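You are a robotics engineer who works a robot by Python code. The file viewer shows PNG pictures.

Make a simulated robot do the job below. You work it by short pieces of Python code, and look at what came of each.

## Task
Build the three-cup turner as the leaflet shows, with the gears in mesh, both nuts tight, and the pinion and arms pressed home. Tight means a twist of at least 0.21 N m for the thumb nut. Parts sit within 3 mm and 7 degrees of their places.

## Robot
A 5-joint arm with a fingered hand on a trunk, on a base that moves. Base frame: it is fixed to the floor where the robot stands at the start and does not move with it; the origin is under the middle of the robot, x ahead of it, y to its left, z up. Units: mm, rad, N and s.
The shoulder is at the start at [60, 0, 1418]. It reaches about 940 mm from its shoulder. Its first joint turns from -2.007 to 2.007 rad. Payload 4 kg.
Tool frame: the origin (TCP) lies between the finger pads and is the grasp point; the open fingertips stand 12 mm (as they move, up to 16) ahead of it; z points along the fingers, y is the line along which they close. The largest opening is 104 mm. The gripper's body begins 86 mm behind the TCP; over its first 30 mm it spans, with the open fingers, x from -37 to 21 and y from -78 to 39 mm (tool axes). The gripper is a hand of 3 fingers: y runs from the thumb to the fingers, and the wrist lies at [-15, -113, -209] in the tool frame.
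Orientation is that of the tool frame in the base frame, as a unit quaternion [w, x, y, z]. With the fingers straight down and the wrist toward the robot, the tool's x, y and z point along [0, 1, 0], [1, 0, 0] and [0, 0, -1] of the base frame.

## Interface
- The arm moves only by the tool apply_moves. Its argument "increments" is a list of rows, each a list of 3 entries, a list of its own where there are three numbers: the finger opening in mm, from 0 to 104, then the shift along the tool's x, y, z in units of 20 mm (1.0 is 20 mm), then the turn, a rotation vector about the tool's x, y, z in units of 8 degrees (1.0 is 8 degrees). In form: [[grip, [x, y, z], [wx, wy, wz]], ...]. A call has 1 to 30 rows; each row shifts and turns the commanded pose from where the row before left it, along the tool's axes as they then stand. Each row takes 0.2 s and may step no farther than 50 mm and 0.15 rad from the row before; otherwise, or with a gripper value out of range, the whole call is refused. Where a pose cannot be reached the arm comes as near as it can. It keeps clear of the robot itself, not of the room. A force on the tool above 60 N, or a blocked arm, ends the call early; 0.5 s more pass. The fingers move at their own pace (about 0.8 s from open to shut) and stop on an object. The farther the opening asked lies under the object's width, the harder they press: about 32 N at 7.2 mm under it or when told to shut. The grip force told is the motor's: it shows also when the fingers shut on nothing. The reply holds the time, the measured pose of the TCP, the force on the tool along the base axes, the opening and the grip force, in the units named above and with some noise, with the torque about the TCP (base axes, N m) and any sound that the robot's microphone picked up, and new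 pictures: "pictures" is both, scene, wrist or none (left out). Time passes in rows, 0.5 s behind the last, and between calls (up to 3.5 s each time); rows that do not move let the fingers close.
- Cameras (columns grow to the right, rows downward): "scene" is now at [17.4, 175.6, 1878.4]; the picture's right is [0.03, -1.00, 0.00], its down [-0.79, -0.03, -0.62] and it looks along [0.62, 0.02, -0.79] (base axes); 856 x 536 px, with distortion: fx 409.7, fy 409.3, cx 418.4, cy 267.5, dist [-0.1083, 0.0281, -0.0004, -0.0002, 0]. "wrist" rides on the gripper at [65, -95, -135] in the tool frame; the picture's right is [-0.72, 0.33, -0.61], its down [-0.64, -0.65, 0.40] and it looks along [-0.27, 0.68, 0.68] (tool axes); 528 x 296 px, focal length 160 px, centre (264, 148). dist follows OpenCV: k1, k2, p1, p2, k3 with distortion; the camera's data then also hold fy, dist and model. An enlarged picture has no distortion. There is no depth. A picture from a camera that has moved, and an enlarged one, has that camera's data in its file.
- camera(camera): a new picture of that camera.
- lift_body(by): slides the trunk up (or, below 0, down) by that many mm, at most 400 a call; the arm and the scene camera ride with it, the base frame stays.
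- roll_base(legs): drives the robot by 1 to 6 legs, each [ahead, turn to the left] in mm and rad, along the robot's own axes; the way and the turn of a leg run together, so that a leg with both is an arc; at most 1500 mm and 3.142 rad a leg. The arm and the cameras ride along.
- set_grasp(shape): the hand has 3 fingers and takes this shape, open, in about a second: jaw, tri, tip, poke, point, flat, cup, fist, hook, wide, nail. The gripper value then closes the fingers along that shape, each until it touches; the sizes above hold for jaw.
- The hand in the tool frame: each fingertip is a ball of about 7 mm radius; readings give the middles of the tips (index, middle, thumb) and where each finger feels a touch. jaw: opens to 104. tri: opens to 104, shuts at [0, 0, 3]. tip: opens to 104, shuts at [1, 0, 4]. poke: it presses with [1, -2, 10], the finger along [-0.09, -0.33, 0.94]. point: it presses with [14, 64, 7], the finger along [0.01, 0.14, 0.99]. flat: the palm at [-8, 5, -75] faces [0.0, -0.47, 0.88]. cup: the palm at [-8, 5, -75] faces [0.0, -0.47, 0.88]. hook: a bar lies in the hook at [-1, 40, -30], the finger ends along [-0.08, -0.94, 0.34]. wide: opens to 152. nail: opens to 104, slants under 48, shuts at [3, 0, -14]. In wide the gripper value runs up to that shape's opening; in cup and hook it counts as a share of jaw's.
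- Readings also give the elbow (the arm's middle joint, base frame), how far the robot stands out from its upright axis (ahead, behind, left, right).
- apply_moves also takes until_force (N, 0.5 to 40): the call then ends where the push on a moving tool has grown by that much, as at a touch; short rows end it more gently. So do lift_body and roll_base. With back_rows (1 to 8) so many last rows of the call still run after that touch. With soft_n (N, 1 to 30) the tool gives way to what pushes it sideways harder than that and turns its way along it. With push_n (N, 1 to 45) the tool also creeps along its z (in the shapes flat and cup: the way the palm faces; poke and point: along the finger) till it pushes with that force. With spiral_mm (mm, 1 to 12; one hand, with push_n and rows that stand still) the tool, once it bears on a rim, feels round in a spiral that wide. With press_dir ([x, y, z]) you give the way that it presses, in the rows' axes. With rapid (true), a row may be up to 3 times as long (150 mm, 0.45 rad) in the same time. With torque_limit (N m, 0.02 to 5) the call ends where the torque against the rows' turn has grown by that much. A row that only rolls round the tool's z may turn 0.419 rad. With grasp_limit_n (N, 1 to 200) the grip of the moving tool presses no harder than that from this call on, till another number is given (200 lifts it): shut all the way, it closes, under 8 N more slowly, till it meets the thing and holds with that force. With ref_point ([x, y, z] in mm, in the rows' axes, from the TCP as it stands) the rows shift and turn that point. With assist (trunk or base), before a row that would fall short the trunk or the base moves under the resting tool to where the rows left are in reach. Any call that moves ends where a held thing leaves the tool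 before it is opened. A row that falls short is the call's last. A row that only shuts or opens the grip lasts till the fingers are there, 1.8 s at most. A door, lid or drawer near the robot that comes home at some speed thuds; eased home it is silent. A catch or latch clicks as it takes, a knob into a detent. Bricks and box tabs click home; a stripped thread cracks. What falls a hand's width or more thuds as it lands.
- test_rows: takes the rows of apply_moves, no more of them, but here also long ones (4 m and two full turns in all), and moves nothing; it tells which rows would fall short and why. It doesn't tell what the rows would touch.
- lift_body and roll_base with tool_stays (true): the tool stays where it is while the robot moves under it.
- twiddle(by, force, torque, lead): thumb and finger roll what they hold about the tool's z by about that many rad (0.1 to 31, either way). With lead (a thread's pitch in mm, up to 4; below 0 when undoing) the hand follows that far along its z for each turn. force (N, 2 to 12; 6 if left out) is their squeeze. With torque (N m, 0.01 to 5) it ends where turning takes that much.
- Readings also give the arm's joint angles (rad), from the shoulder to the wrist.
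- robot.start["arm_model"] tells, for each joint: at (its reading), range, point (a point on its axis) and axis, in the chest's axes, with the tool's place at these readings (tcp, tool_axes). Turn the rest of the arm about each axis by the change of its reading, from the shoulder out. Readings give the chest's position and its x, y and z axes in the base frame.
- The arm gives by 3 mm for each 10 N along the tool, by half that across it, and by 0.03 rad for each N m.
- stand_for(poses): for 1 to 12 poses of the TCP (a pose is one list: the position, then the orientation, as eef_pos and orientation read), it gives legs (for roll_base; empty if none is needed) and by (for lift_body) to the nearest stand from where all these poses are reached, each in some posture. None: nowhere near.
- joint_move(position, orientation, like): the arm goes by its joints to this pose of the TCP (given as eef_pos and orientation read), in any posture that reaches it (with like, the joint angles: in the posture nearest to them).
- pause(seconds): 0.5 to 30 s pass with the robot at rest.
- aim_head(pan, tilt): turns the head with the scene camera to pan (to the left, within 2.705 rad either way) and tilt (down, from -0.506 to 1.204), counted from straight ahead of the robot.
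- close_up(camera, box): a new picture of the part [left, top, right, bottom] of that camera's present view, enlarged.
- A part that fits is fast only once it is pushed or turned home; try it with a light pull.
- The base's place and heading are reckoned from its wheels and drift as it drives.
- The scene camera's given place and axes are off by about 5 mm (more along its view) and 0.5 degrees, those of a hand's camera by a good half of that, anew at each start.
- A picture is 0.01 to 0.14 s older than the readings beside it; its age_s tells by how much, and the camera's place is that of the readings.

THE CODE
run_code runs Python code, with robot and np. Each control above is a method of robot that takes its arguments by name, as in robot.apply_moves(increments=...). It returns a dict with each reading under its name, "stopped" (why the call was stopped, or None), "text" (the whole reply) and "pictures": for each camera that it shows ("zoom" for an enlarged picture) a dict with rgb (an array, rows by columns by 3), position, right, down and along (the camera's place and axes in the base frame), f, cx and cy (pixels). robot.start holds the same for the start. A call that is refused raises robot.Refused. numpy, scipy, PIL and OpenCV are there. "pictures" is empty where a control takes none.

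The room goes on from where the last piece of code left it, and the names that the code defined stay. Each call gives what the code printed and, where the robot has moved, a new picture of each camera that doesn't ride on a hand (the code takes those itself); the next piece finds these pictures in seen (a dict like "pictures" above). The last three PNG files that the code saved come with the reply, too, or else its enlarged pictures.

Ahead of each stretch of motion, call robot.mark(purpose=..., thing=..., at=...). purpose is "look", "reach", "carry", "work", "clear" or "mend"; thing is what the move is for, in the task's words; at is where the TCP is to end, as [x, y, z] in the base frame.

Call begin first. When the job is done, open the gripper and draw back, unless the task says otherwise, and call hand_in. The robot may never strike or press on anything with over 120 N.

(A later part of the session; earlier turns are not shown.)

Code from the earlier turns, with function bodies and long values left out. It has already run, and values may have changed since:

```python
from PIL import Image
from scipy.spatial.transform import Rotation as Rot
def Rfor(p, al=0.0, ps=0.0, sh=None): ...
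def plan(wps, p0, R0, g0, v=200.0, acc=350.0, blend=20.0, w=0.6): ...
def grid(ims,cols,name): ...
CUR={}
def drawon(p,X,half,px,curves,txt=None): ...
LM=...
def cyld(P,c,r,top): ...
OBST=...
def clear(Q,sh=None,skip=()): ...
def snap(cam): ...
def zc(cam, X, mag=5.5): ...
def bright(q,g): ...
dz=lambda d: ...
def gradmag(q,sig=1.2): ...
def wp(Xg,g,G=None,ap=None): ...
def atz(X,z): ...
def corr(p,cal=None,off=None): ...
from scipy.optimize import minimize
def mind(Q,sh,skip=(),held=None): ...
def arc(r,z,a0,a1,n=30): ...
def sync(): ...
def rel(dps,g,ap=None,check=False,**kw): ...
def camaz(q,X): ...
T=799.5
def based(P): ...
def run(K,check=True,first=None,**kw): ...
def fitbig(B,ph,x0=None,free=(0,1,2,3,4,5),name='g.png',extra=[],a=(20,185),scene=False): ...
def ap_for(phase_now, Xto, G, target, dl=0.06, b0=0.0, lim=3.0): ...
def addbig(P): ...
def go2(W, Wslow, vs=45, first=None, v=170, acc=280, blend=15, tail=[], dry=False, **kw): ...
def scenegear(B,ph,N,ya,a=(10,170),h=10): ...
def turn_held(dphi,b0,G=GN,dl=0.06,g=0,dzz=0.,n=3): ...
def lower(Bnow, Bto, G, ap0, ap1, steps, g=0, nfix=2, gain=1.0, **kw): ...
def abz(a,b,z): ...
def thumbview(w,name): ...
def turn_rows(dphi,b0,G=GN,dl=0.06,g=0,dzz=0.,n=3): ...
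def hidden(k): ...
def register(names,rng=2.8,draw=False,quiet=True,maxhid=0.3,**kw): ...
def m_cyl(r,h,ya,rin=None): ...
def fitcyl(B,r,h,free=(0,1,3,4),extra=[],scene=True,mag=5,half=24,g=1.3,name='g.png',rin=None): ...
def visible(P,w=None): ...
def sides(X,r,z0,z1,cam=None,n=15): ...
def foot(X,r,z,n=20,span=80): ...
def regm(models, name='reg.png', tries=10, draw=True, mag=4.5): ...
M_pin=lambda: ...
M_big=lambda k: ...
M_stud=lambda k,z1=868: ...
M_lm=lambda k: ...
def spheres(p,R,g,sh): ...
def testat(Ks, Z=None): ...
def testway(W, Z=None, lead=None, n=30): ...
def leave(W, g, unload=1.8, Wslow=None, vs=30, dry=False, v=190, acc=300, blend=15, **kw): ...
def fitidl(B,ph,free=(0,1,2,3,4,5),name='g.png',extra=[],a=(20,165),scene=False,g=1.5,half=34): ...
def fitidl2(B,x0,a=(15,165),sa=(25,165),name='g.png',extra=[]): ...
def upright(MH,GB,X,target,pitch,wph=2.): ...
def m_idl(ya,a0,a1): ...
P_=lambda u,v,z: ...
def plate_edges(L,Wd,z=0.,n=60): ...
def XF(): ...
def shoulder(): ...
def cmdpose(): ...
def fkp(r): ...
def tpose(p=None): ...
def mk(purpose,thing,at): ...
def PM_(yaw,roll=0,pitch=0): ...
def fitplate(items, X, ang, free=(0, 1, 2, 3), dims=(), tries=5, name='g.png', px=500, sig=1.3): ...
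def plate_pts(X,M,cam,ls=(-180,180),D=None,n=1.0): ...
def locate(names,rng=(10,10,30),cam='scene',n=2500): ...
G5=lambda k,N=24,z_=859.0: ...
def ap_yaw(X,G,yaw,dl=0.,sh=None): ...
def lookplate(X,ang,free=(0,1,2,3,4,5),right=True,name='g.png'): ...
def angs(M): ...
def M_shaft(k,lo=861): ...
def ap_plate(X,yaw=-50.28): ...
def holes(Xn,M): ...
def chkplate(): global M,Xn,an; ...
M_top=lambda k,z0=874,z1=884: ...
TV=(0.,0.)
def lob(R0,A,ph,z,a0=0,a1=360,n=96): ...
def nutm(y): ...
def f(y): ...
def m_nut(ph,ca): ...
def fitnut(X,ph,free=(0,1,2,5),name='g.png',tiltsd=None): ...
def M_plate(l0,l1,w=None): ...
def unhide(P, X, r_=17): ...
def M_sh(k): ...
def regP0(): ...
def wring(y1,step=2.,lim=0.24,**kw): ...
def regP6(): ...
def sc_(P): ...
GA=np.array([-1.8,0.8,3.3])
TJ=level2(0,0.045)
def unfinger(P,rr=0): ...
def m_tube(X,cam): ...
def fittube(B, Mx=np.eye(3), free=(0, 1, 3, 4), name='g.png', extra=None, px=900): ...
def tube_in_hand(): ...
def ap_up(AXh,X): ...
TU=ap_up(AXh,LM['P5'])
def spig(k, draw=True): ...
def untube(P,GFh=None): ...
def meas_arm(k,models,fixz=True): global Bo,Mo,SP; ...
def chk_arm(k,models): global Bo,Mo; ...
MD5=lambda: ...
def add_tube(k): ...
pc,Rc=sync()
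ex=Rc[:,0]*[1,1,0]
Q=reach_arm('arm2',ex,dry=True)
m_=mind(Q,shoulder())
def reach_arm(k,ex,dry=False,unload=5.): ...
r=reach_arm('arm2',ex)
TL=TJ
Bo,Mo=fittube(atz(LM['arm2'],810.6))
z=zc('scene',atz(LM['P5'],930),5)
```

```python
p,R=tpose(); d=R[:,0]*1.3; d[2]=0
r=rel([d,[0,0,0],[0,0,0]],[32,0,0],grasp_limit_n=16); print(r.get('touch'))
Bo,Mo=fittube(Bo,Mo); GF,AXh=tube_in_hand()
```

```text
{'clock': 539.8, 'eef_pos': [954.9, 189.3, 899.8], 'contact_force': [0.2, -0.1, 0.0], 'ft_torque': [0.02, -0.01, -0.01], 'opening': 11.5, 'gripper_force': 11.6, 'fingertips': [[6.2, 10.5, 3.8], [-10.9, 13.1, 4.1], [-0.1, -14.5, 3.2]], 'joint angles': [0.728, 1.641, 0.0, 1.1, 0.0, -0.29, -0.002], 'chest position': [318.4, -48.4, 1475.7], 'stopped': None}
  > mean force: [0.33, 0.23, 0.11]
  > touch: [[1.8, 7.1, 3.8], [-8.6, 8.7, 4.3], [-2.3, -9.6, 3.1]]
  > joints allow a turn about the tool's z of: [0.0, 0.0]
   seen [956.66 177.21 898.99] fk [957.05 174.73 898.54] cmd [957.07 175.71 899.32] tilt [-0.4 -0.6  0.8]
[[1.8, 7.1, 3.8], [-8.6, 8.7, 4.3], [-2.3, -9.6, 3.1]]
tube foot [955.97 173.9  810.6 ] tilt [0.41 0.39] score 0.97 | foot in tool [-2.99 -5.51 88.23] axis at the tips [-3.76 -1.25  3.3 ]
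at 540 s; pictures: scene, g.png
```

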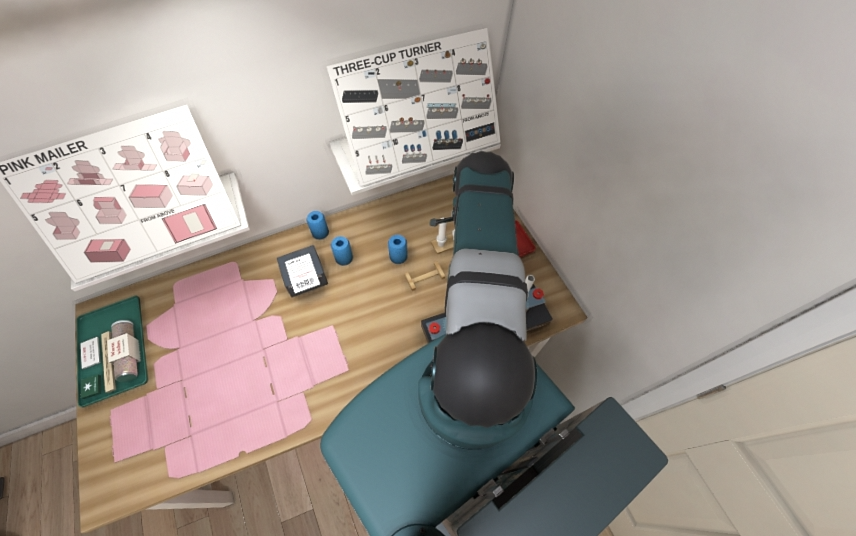

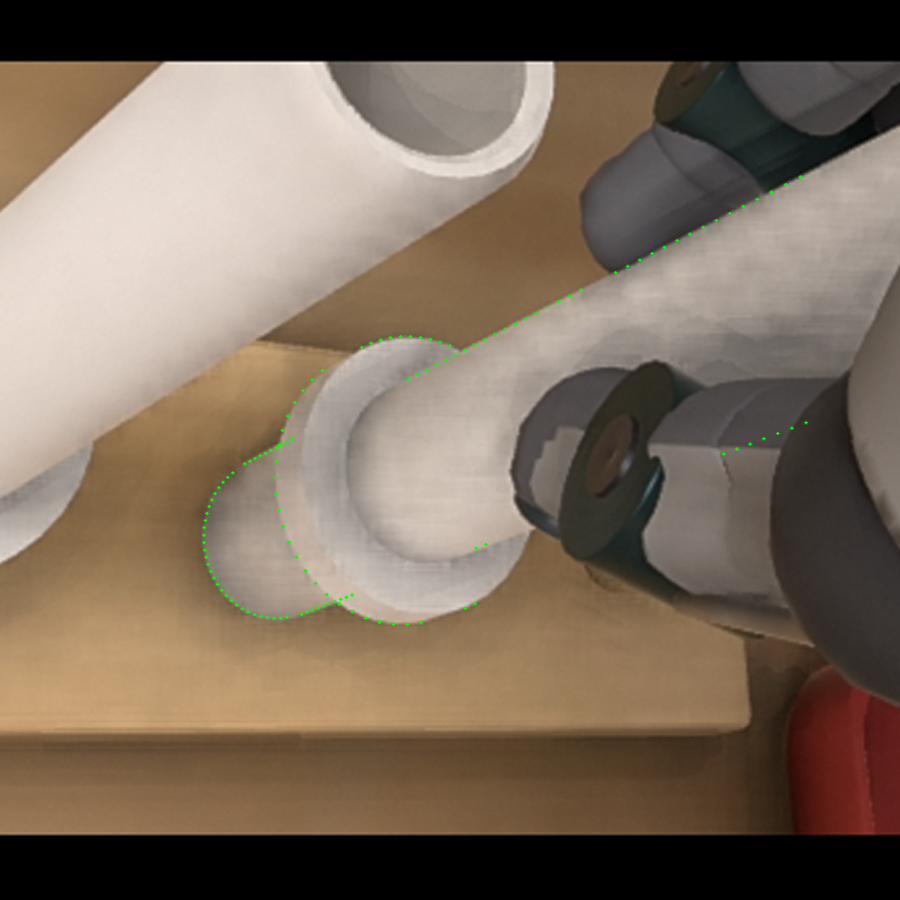

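```python
def carry_arm(k,dry=False):
    global TU
    pc,Rc=sync(); TU=ap_up(AXh,LM[k]); X=atz(LM[k],927); B=pc+Rc@GF; HT=[list(GF+AXh*s_)+[r_] for s_,r_ in((8,11),(34,16.5),(60,11))]
    n0=[list(pc+dz(z_))+list(TL)+[0] for z_ in (2,6,12,20,30,42)]
    Q=plan([list(pc+dz(66))+list(TL)+[0],wp(atz(B*0.55+X*0.45,924),0,G=GF,ap=TU),wp(X,0,G=GF,ap=TU)],pc+dz(42),Rfor(pc+dz(42),*TL),0,v=180,acc=330,blend=16)
    if np.linalg.norm(Q[-1,:3]-Q[-2,:3])<6: Q=np.vstack([Q[:-2],Q[-1:]])
    b=np.array(wp(atz(LM[k],909),0,G=GF,ap=TU)); t=1-(1-np.linspace(0,1,5)[1:])**1.6; K=np.vstack([n0,Q,Q[-1]+(b-Q[-1])*t[:,None]])
    m_=mind(K,shoulder(),held=HT); print(len(K),{k_:v_ for k_,v_ in zip(OBST,m_.min(0).round(0).tolist()) if v_<40},clear(K)[1:])
    return K if dry else run(K)
OBST.pop('arm2',None); mk('carry','arm',atz(LM['P3'],970))
K=carry_arm('P3',dry=True); print(K[:,:3].round(0))
```

```text
22 {'arm1': 22.0, 'table': 35.0, 'gP3': 6.0, 'plate': 34.0} (350, 629)
[[ 957.  176.  901.]
 [ 957.  176.  905.]
 [ 957.  176.  911.]
 [ 957.  176.  919.]
 [ 957.  176.  929.]
 [ 957.  176.  941.]
 [ 957.  176.  948.]
 [ 953.  173.  965.]
 [ 929.  157.  977.]
 [ 901.  139.  989.]
 [ 873.  121. 1001.]
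 [ 845.  102. 1011.]
 [ 816.   83. 1013.]
 [ 787.   63. 1014.]
 [ 758.   44. 1014.]
 [ 732.   26. 1015.]
 [ 716.   16. 1015.]
 [ 711.   12. 1015.]
 [ 711.   12. 1009.]
 [ 711.   12. 1003.]
 [ 711.   12.  999.]
 [ 711.   12.  997.]]
at 540 s; pictures: scene
```

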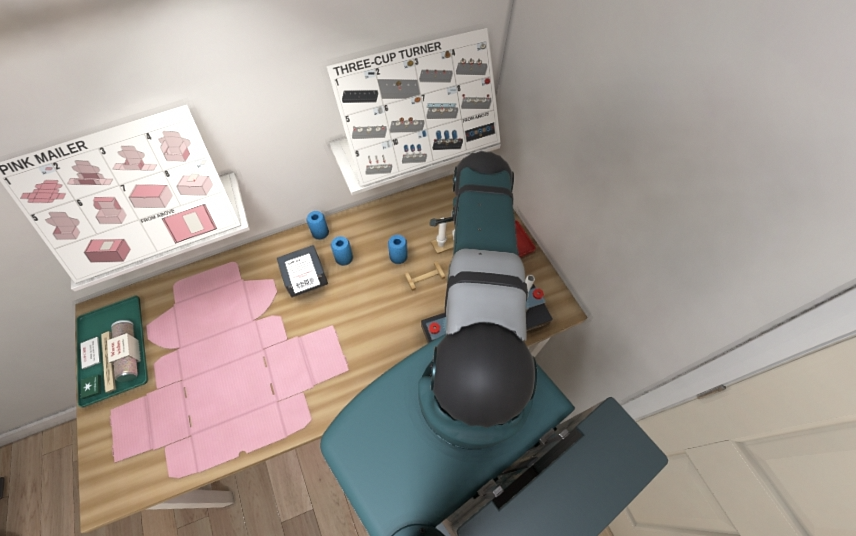

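```python
def carry_arm(k,dry=False):
    global TU
    pc,Rc=sync(); TU=ap_up(AXh,LM[k]); X=atz(LM[k],927); B=pc+Rc@GF; HT=[list(GF+AXh*s_)+[r_] for s_,r_ in((8,11),(34,16.5),(60,11))]
    n0=[list(pc+dz(z_))+list(TL)+[0] for z_ in (2,6,12,20,31,46)]
    Q=plan([list(pc+dz(66))+list(TL)+[0],wp(atz(B*0.55+X*0.45,924),0,G=GF,ap=TU),wp(X,0,G=GF,ap=TU)],pc+dz(42),Rfor(pc+dz(42),*TL),0,v=180,acc=330,blend=16)[1:]
    if np.linalg.norm(Q[-1,:3]-Q[-2,:3])<6: Q=np.vstack([Q[:-2],Q[-1:]])
    b=np.array(wp(atz(LM[k],909),0,G=GF,ap=TU)); t=1-(1-np.linspace(0,1,5)[1:])**1.6; K=np.vstack([n0,Q,Q[-1]+(b-Q[-1])*t[:,None]])
    m_=mind(K,shoulder(),held=HT); print(len(K),{k_:v_ for k_,v_ in zip(OBST,m_.min(0).round(0).tolist()) if v_<40},clear(K)[1:])
    return K if dry else run(K)
r=carry_arm('P3'); TL=TU; print(r.get('touch'))
def meas_arm(k,models):
    global Bo,Mo
    regm([untube(m_) for m_ in models if len(m_)]); p,R=tpose(); X=atz(LM[k],0); ca=camaz(corr(CUR['wrist']),LM[k])
    M_=Rot.align_vectors([R@AXh],[[0,0,1.]])[0].as_matrix(); Bo,Mo=fittube(p+R@GF,M_,free=(0,1,3,4)); Bo,Mo=fittube(Bo,Mo,free=(0,1,3,4),px=700); print('foot - spigot top',(Bo-atz(LM[k],899.3)).round(2))
    q=corr(zc('wrist',atz(LM[k],890),6)); grid([drawon(bright(q,1.1),atz(LM[k],890),22,700,[(X+arc(11,880.4,ca-90,ca+90,14),(255,0,0)),(X+arc(7.5,881.3,ca-90,ca+90,14),(0,0,255)),(X+arc(7.5,897.3,ca-90,ca+90,10),(255,0,255)),(Bo+arc(10.1,0.5,ca-90,ca+90,14),(0,255,0))])],1,'w.png')
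MD3=lambda:[M_big('P1'),M_big('P3'),M_pin(),M_plate(-110,0),M_plate(-180,-110)]
meas_arm('P3',MD3())
```

```text
21 {'arm1': 22.0, 'table': 35.0, 'gP3': 6.0, 'plate': 34.0} (350, 629)
{'clock': 544.3, 'eef_pos': [712.6, 21.0, 996.4], 'contact_force': [1.4, -0.1, -0.1], 'ft_torque': [-0.02, 0.03, -0.01], 'opening': 10.4, 'gripper_force': 16.3, 'fingertips': [[6.2, 7.9, 4.5], [-10.9, 13.1, 4.1], [-0.1, -14.5, 3.2]], 'joint angles': [0.995, 1.26, 0.0, 2.258, 0.0, -1.068, -0.017], 'chest position': [318.4, -48.5, 1475.8], 'stopped': None}
  > touch: [[2.6, 5.5, 4.2], [-10.1, 8.9, 3.7], [-2.4, -9.9, 2.7]]
  > joints allow a turn about the tool's z of: [0.0, 0.0]
   seen [712.3   11.64 997.81] fk [711.57  11.35 996.45] cmd [711.25  11.99 997.36] tilt [-1.1  4.   2.8]
[[2.6, 5.5, 4.2], [-10.1, 8.9, 3.7], [-2.4, -9.9, 2.7]]
  jig [-1.51  1.68 -0.92  1.76 -0.73  0.43] [0.7  0.72 1.17 0.98 0.91]
tube foot [711.33   8.43 908.47] tilt [ 0.24 -0.74] score 1.18 | foot in tool [-4.17 -3.64 88.33] axis at the tips [-5.24 -0.75  3.3 ]
tube foot [711.31   8.45 908.47] tilt [ 0.21 -0.77] score 1.18 | foot in tool [-4.14 -3.66 88.33] axis at the tips [-5.17 -0.81  3.3 ]
foot - spigot top [1.14 0.25 9.17]
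at 544 s; pictures: scene, reg.png, g.png, w.png
```

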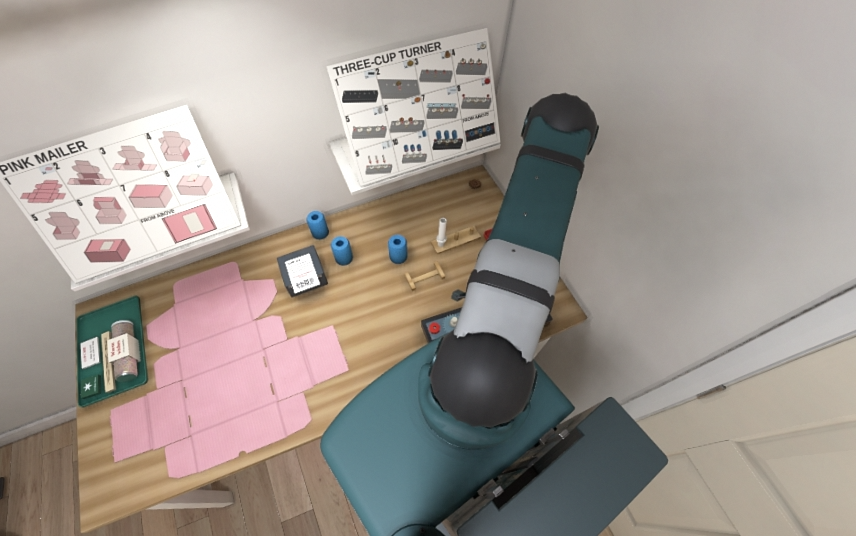

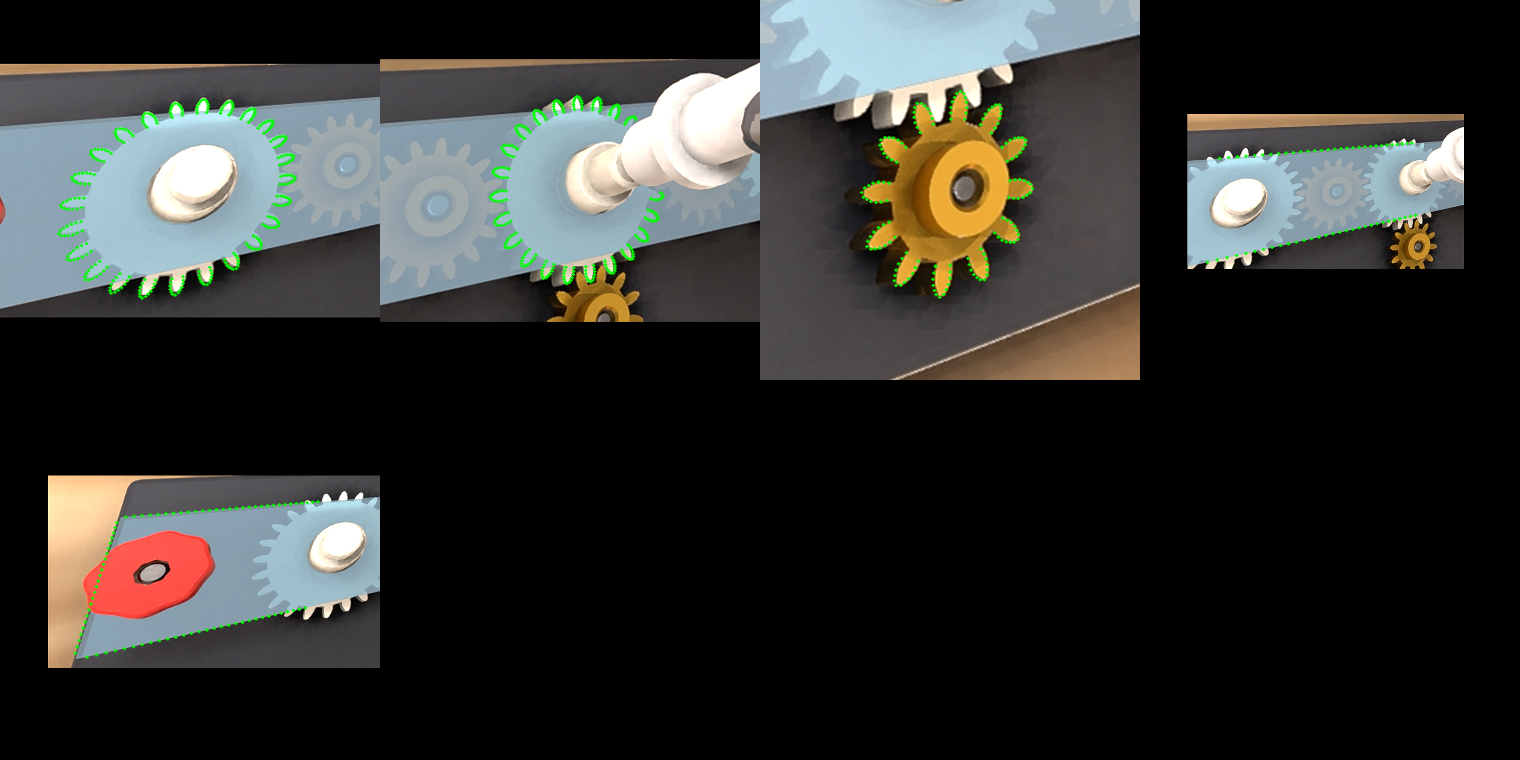

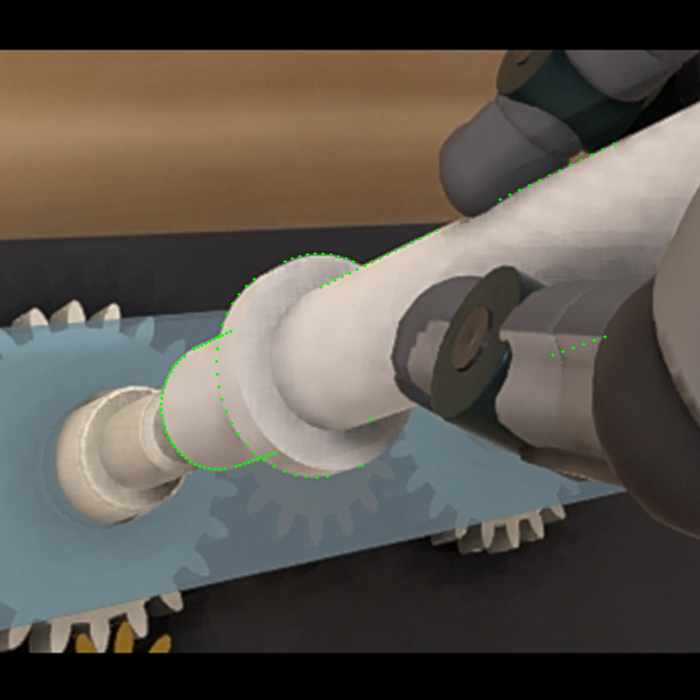

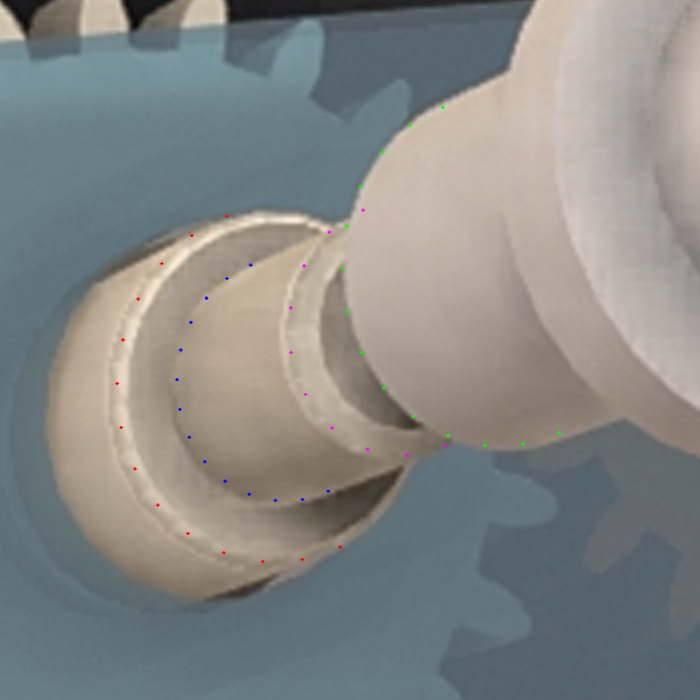

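```python
GF,AXh=tube_in_hand(); TU2=ap_up(AXh,LM['P3']); print(np.degrees(TU2))
r=lower(Bo,Bo+[-1.5,0.5,0],GF,TU,TU2,[2,2,2,2,1.5,1.5,2,2,2,2,2,2,2,2,2],g=0,nfix=3,gain=1,until_force=5); TL=TU2; print(r.get('touch'),r.get('heard'))
p,R=tpose(); print('foot z',(p+R@GF)[2]); q=corr(zc('wrist',atz(LM['P3'],915),4.2)); Image.fromarray(q['rgb']).resize((1056,592)).save('w.png')
```

```text
[ 1.922 -1.096]
{'clock': 547.7, 'eef_pos': [711.4, 21.1, 970.4], 'contact_force': [-0.6, -0.4, 2.6], 'ft_torque': [-0.02, 0.0, 0.0], 'opening': 9.8, 'gripper_force': 16.1, 'fingertips': [[6.2, 7.9, 4.5], [-10.9, 13.1, 4.1], [-0.1, -14.5, 3.2]], 'joint angles': [0.993, 1.335, 0.0, 2.187, 0.0, -1.059, -0.019], 'chest position': [318.0, -48.4, 1475.8], 'stopped': None}
  > touch: [[3.5, 4.6, 3.5], [-9.3, 8.7, 4.5], [-2.3, -10.4, 3.1]]
  > joints allow a turn about the tool's z of: [0.0, 0.0]
   seen [710.41  13.09 971.72] fk [711.36  12.06 970.04] cmd [711.55  12.66 968.54] tilt [ 1.2 -1.5 -1.5]
[[3.5, 4.6, 3.5], [-9.3, 8.7, 4.5], [-2.3, -10.4, 3.1]] None
foot z 883.3679087668239
at 548 s; pictures: scene, w.png
```

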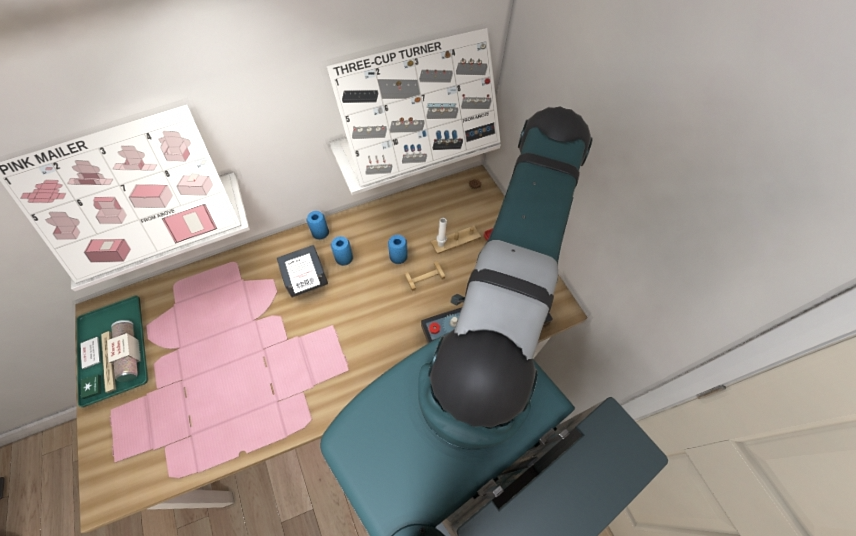

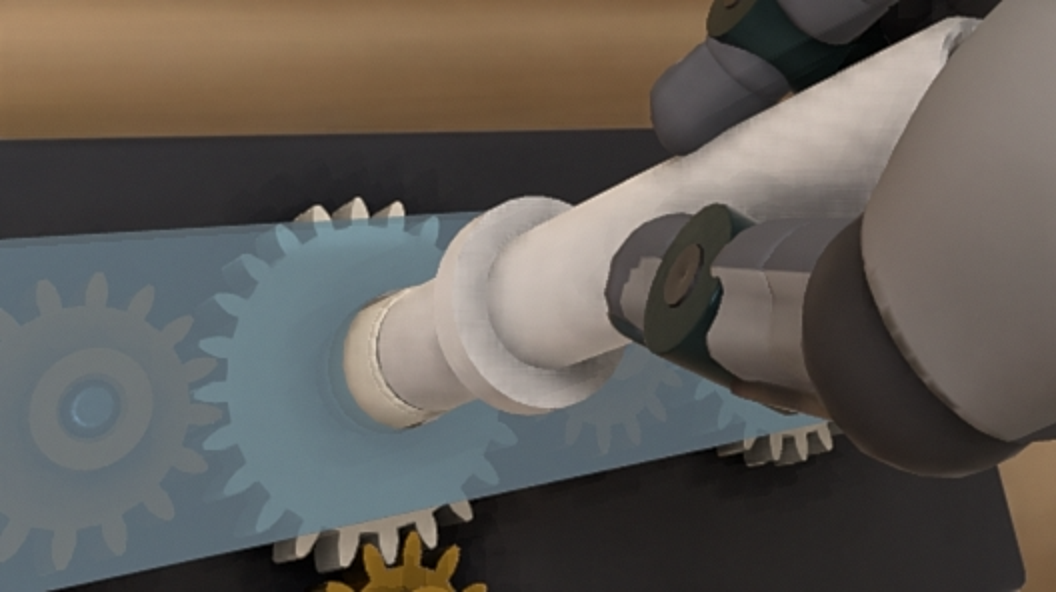

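```python
mk('work','arm',atz(LM['P3'],968))
r=rel([[0,0,-1.2]]*9,0,until_force=15); print(r.get('touch'),r.get('heard'))
q=corr(zc('wrist',atz(LM['P3'],915),4.2)); Image.fromarray(q['rgb']).resize((1056,592)).save('w.png')
```

```text
{'clock': 550.0, 'eef_pos': [713.2, 21.3, 963.6], 'contact_force': [-0.7, 0.7, 15.9], 'ft_torque': [-0.08, -0.04, -0.04], 'opening': 11.4, 'gripper_force': 15.9, 'fingertips': [[6.6, 6.7, 2.6], [-10.8, 13.8, 3.3], [1.7, -12.7, 2.6]], 'joint angles': [0.993, 1.361, 0.0, 2.162, 0.0, -1.065, -0.019], 'chest position': [316.8, -47.6, 1477.7], 'stopped': None}
  > touch: [[1.5, 3.7, 3.5], [-8.7, 9.5, 2.5], [-1.7, -7.7, 1.7]]
  > joints allow a turn about the tool's z of: [0.0, 0.0]
  > heard: snap
   seen [711.82  12.71 963.77] fk [712.22  12.86 964.11] cmd [711.08  12.4  957.79] tilt [-0.1 -6.3 -0.4]
[[1.5, 3.7, 3.5], [-8.7, 9.5, 2.5], [-1.7, -7.7, 1.7]] snap
at 550 s; pictures: scene, w.png
```

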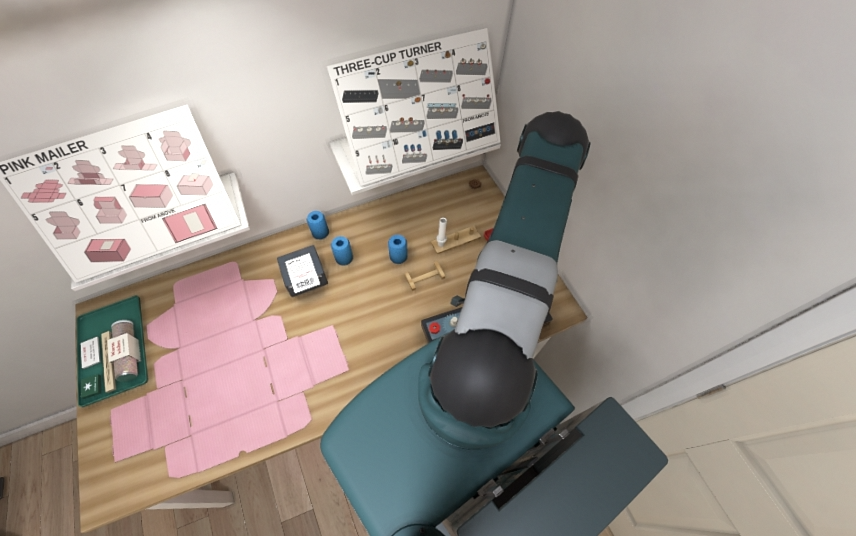

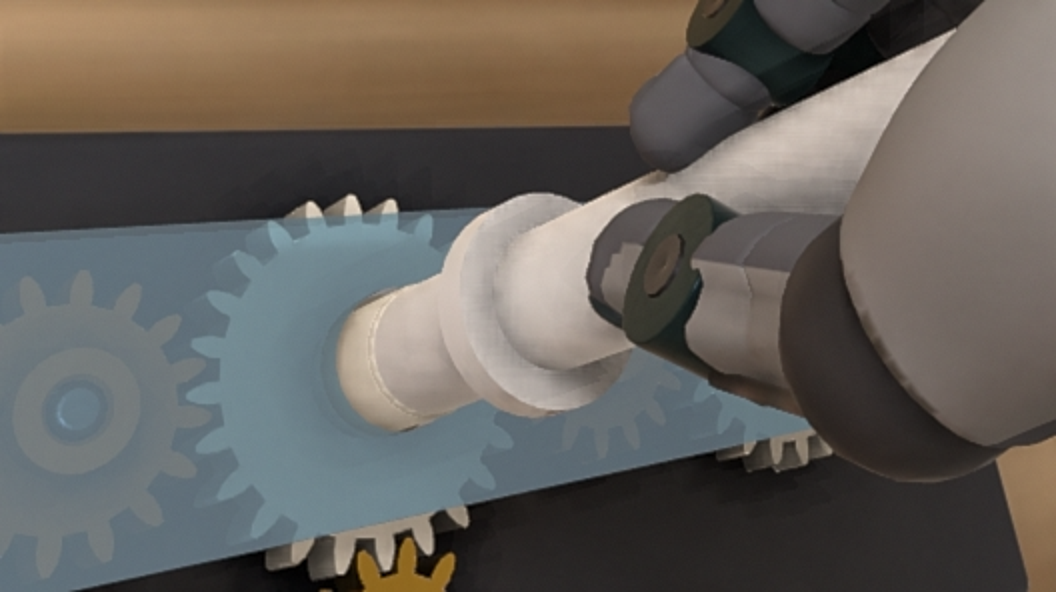

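```python
add_tube('P3'); pc,Rc=sync(); ex=Rc[:,0]*[1,1,0]
mk('reach','arm',atz(LM['arm1'],899))
Q=reach_arm('arm1',ex,dry=True); m_=mind(Q,shoulder()); print(m_[:,[list(OBST).index(k) for k in('tP5','tP3','arm1')]].min(0).round(0))
assert m_[:,[list(OBST).index(k) for k in('tP5','tP3','arm1')]].min()>6
r=reach_arm('arm1',ex); TL=TJ; print(r.get('touch'))
Bo,Mo=fittube(atz(LM['arm1'],810.6),px=700)
```

```text
17 {'arm1': 8.0, 'tP3': 30.0}
every row is in reach
[55. 11.  8.]
17 {'arm1': 8.0, 'tP3': 30.0}
{'clock': 554.9, 'eef_pos': [913.8, 227.6, 898.2], 'contact_force': [0.4, 0.3, 0.0], 'ft_torque': [-0.03, -0.01, 0.03], 'opening': 38.3, 'gripper_force': 0.0, 'fingertips': [[6.6, 26.6, 4.0], [-11.5, 26.1, 4.0], [-0.2, -26.8, 3.0]], 'joint angles': [0.649, 1.602, 0.0, 1.225, 0.0, -0.377, -0.002], 'chest position': [318.4, -47.7, 1476.2], 'stopped': None}
  > joints allow a turn about the tool's z of: [0.0, 0.0]
   seen [917.27 214.66 899.  ] fk [917.85 214.62 898.73] cmd [917.98 213.89 899.26] tilt [-0.6 -1.5  3.8]
None
tube foot [918.5  213.33 810.6 ] tilt [-0.13 -0.43] score 1.19 | foot in tool [-1.57 -3.36 88.34] axis at the tips [-1.26  0.04  3.3 ]
at 555 s; pictures: scene, g.png
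```

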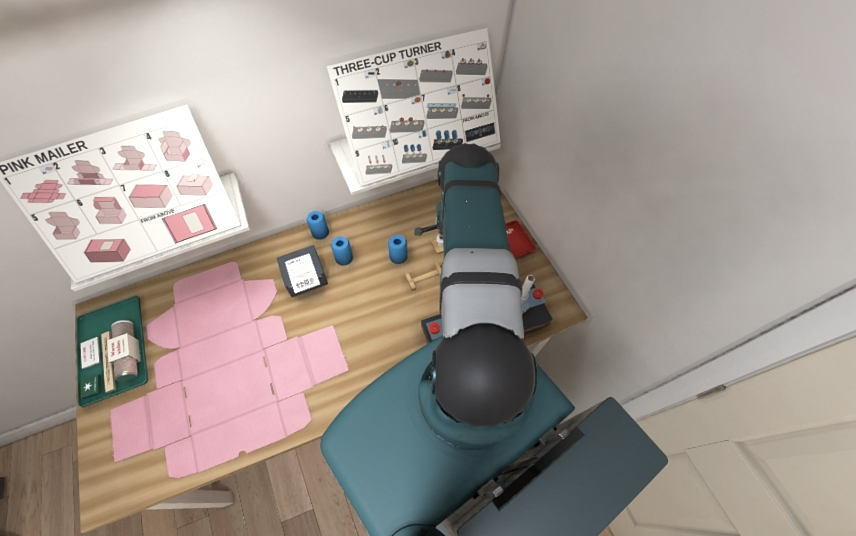

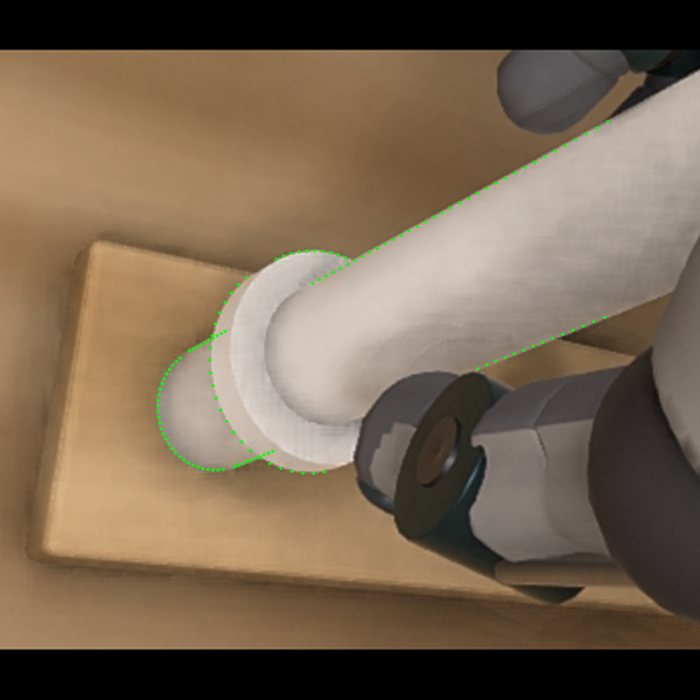

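```python
r=rel([[0,0,0]],0,grasp_limit_n=16); print(r.get('touch'))
Bo,Mo=fittube(Bo,Mo,px=600); GF,AXh=tube_in_hand()
assert all(t_ is not None for t_ in r['touch']) and abs(GF[0])<6
OBST.pop('arm1',None); mk('carry','arm',atz(LM['P1'],970))
r=carry_arm('P1'); TL=TU; print(r.get('touch'))
MD1=lambda:[M_big('P1'),M_pin(),M_plate(-180,-110),M_plate(-110,-20),lob(14.86,0.47,-53.7,-1.15,n=80)+[609.0,129.6,888.5]]
meas_arm('P1',MD1())
```

```text
{'clock': 556.4, 'eef_pos': [913.9, 227.6, 898.2], 'contact_force': [0.9, -0.1, 0.3], 'ft_torque': [0.0, -0.01, 0.01], 'opening': 13.6, 'gripper_force': 11.2, 'fingertips': [[5.4, 12.0, 4.0], [-10.9, 12.1, 4.3], [0.5, -15.5, 2.9]], 'joint angles': [0.649, 1.602, 0.0, 1.225, 0.0, -0.379, -0.002], 'chest position': [318.5, -47.6, 1476.1], 'stopped': None}
  > mean force: [0.09, -0.08, 0.13]
  > touch: [[3.5, 8.4, 3.6], [-7.7, 8.1, 4.6], [0.0, -11.5, 3.2]]
  > joints allow a turn about the tool's z of: [0.0, 0.0]
[[3.5, 8.4, 3.6], [-7.7, 8.1, 4.6], [0.0, -11.5, 3.2]]
tube foot [917.46 212.3  810.6 ] tilt [ 0.16 -0.02] score 1.17 | foot in tool [-2.15 -4.79 88.28] axis at the tips [-2.45 -0.96  3.3 ]
21 {'table': 35.0, 'gP1': 6.0, 'plate': 34.0} (317, 609)
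{'clock': 560.9, 'eef_pos': [644.8, 95.3, 998.0], 'contact_force': [0.0, -0.1, -0.9], 'ft_torque': [0.01, 0.02, 0.02], 'opening': 12.6, 'gripper_force': 11.6, 'fingertips': [[7.1, 9.4, 4.1], [-10.9, 12.1, 4.3], [1.4, -15.4, 3.0]], 'joint angles': [0.75, 1.316, 0.0, 2.368, 0.0, -1.229, -0.007], 'chest position': [318.4, -47.6, 1476.2], 'stopped': None}
  > touch: [[2.2, 7.2, 4.0], [-9.0, 8.0, 2.9], [-1.8, -10.8, 2.5]]
  > joints allow a turn about the tool's z of: [0.0, 0.0]
   seen [646.32  86.74 997.72] fk [646.71  87.78 998.04] cmd [646.5   87.71 997.4 ] tilt [-3.   3.   3.3]
[[2.2, 7.2, 4.0], [-9.0, 8.0, 2.9], [-1.8, -10.8, 2.5]]
  jig [-0.76  2.52 -0.43  1.08  1.33  0.03] [0.67 1.17 1.12 0.99 0.99]
tube foot [645.22  86.36 908.89] tilt [0.62 0.6 ] score 1.05 | foot in tool [-2.36 -4.56 88.29] axis at the tips [-3.84 -0.48  3.3 ]
tube foot [645.1   86.43 908.89] tilt [0.63 0.61] score 1.07 | foot in tool [-2.27 -4.66 88.29] axis at the tips [-3.77 -0.57  3.3 ]
foot - spigot top [-1.18  1.3   9.59]
at 561 s; pictures: scene, reg.png, g.png, w.png
```

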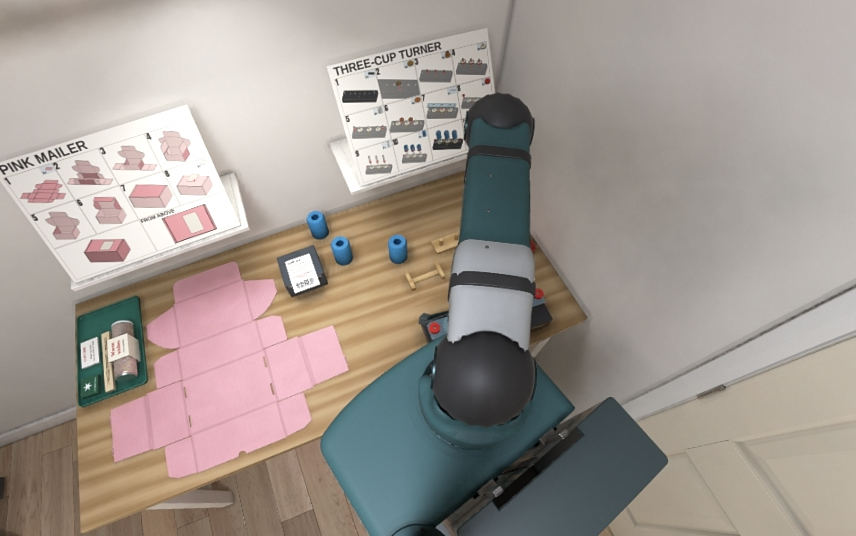

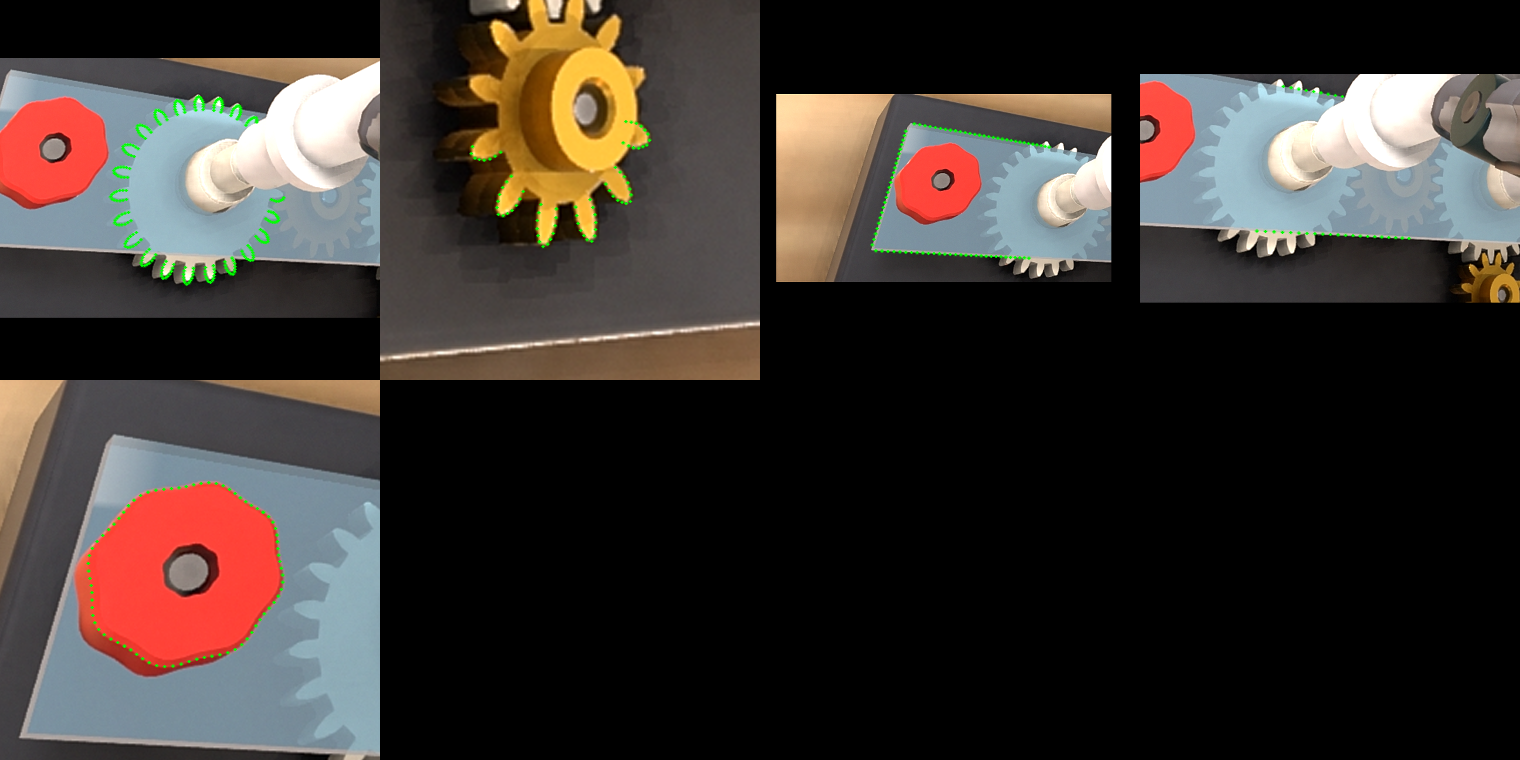

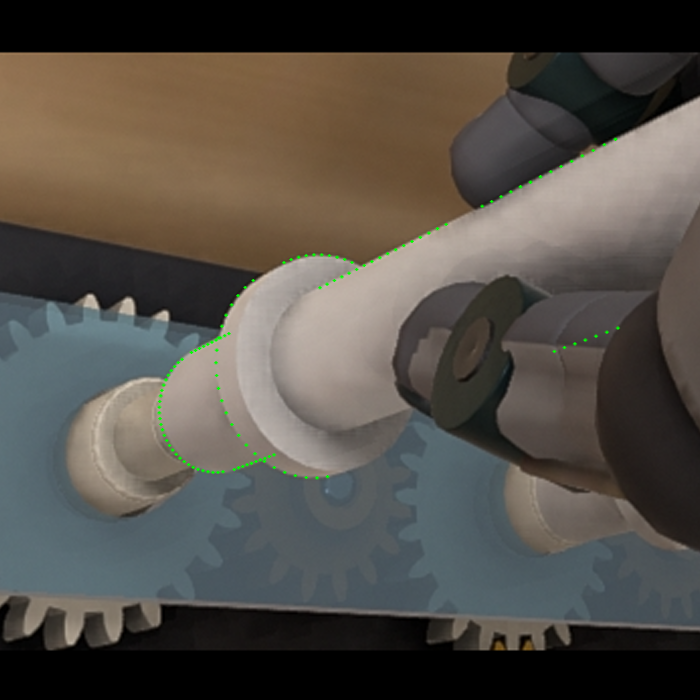

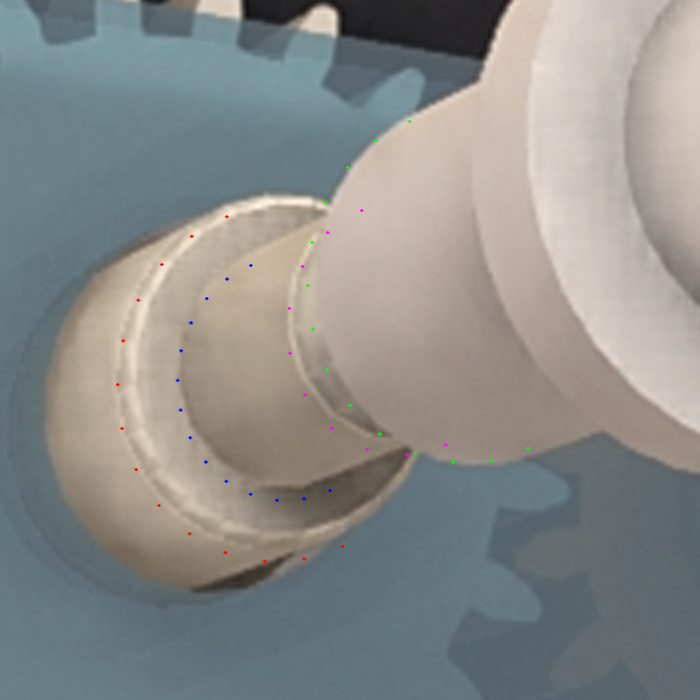

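```python
GF,AXh=tube_in_hand(); GF=GF+[-0.3,0.4,0]; AXh=AXh+[0.003,-0.004,0]; TU2=ap_up(AXh,LM['P1']); print(np.degrees(TU),np.degrees(TU2))
r=lower(Bo,Bo+[0.6,0.5,0],GF,TU,TU2,[2,2,2,2,1.5,1.5,2,2,2,2,2,2,2,2,2],g=0,nfix=3,gain=1,until_force=5); TL=TU2; print(r.get('touch'),r.get('heard'))
p,R=tpose(); fz=(p+R@GF)[2]; print('foot z',fz)
if fz<885.5:
    mk('work','arm',atz(LM['P1'],968))
    r=rel([[0,0,-1.2]]*9,0,until_force=15); print(r.get('touch'),r.get('heard'))
q=corr(zc('wrist',atz(LM['P1'],915),4.2)); Image.fromarray(q['rgb']).resize((1056,592)).save('w.png')
```

```text
[ 2.579 -0.316] [ 2.534 -1.316]
{'clock': 564.9, 'eef_pos': [645.1, 95.0, 969.9], 'contact_force': [0.3, 0.9, 0.4], 'ft_torque': [-0.01, 0.04, 0.0], 'opening': 12.3, 'gripper_force': 16.1, 'fingertips': [[6.6, 9.1, 3.9], [-11.8, 12.3, 2.9], [0.6, -14.8, 1.2]], 'joint angles': [0.744, 1.403, 0.0, 2.288, 0.0, -1.237, -0.023], 'chest position': [318.3, -47.7, 1476.1], 'stopped': "stopped in row 15: the force on the tool changed by as much as was asked; the commanded pose now lies on the row's line, as far along as the tool got"}
  > touch: [[3.0, 5.7, 3.2], [-9.9, 8.2, 2.9], [-2.0, -10.0, 3.3]]
  > joints allow a turn about the tool's z of: [0.0, 0.0]
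  > heard: snap
  > stopped in row 15: the force on the tool changed by as much as was asked; the commanded pose now lies on the row's line, as far along as the tool got
   seen [647.41  89.09 969.11] fk [647.03  89.14 969.47] cmd [647.73  89.21 968.66] tilt [ 0.5  1.4 -0.7]
[[3.0, 5.7, 3.2], [-9.9, 8.2, 2.9], [-2.0, -10.0, 3.3]] snap
foot z 880.7586005174967
{'clock': 567.3, 'eef_pos': [645.2, 96.3, 968.8], 'contact_force': [0.6, 0.4, 2.1], 'ft_torque': [0.03, 0.0, -0.02], 'opening': 13.2, 'gripper_force': 16.3, 'fingertips': [[5.5, 8.3, 2.4], [-11.4, 12.6, 2.5], [1.6, -14.2, 2.4]], 'joint angles': [0.745, 1.41, 0.0, 2.283, 0.0, -1.239, -0.024], 'chest position': [318.0, -47.8, 1476.0], 'stopped': "stopped in row 9: the force on the tool changed by as much as was asked; the commanded pose now lies on the row's line, as far along as the tool got"}
  > touch: [[2.4, 4.9, 3.3], [-9.2, 7.9, 3.3], [-0.7, -9.7, 2.4]]
  > joints allow a turn about the tool's z of: [0.0, 0.0]
  > stopped in row 9: the force on the tool changed by as much as was asked; the commanded pose now lies on the row's line, as far along as the tool got
   seen [645.81  87.82 966.59] fk [646.41  88.59 967.38] cmd [646.95  88.89 958.91] tilt [-1.8  1.5  0.3]
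[[2.4, 4.9, 3.3], [-9.2, 7.9, 3.3], [-0.7, -9.7, 2.4]] None
at 567 s; pictures: scene, w.png
```

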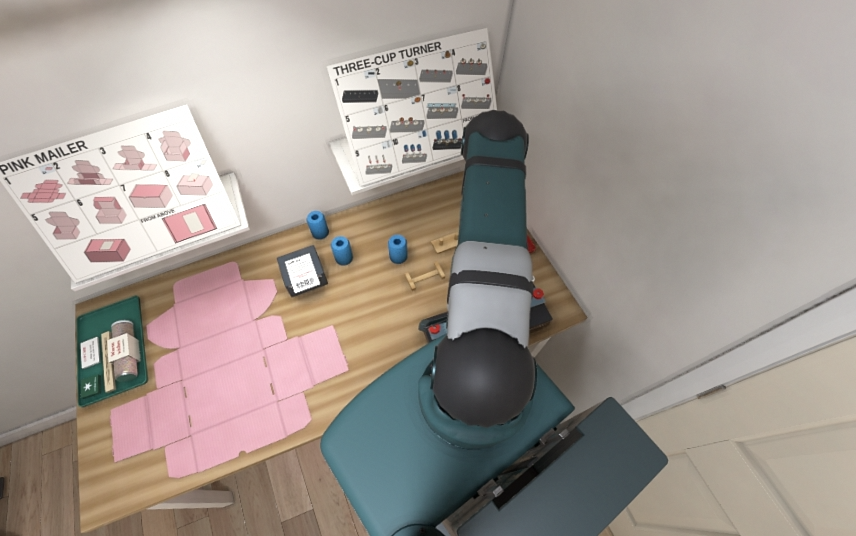

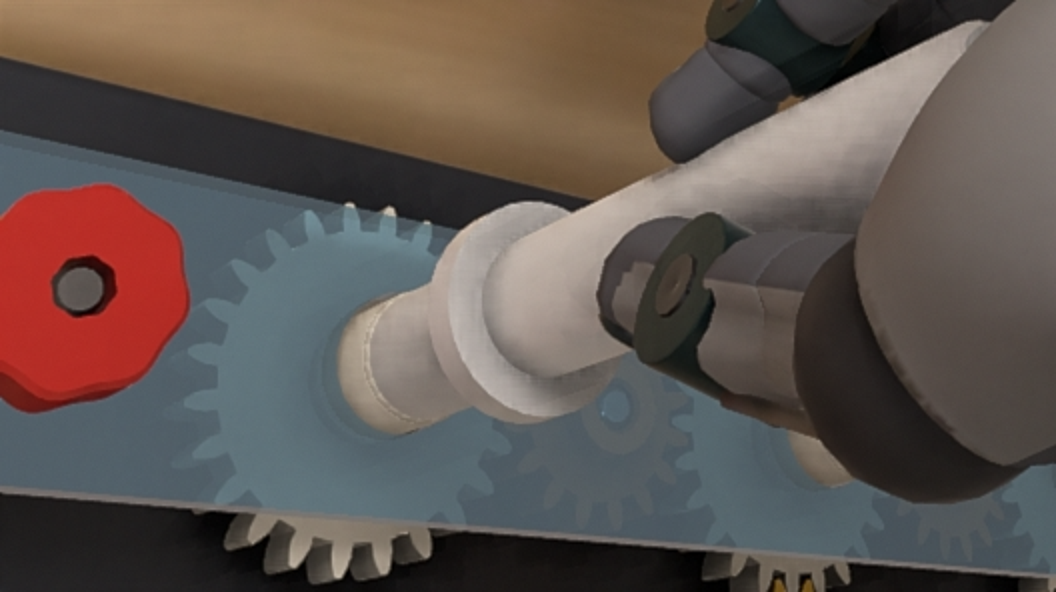

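```python
add_tube('P1'); snap('scene')
for k in('foam3','foam2','foam1'):
    q=corr(zc('scene',atz(LM[k],850),6)); G=gradmag(q,1.3); G=np.minimum(G/np.percentile(G,97),1.5); X=atz(LM[k],0); ca=camaz(q,LM[k])
    mf=lambda y:np.vstack([arc(y[2],y[3],ca+95,ca+265),sides(X,y[2],805,885,cam=q)-X,arc(y[2],T+0.3,ca-70,ca+70),arc(11,888.7,0,360)])+X+[y[0],y[1],0]
    s1=minimize(lambda y:-sc_(mf(y)),[0,0,28,890.5],method='Nelder-Mead',options={'initial_simplex':np.vstack([[0,0,28,890.5],[0,0,28,890.5]+0.6*np.eye(4)])}); print(k,s1.x.round(2),round(s1.fun,2))
grid([drawon(q,atz(LM[k],850),60,600,[(mf(s1.x),(0,255,0))])],1,'g.png')
TF=(np.radians(-5),0.); GFo=np.array([-1.8,0.3,3.3])
for k,ap in(('P1',TF),('P3',TF),('P3',TV)):
    print(k,clear(np.array([wp(atz(LM[k],z_),56,G=GFo,ap=ap) for z_ in(1080,1071,975)])))
print(testway([wp(atz(LM['P1'],1082),56,G=GFo,ap=TF)]))
```

```text
foam3 [  0.94   0.2   28.51 883.95] -1.19
foam2 [  0.85   0.07  28.63 884.08] -1.01
foam1 [  1.08   0.21  28.47 884.82] -1.15
P1 ({'tP1': (16.6, 2, 0)}, 275, 351)
P3 ({'tP3': (16.6, 2, 0)}, 318, 386)
P3 ({'tP3': (16.7, 2, 0)}, 308, 380)
([30], 'every row is in reach')
at 567 s; pictures: scene, g.png
```

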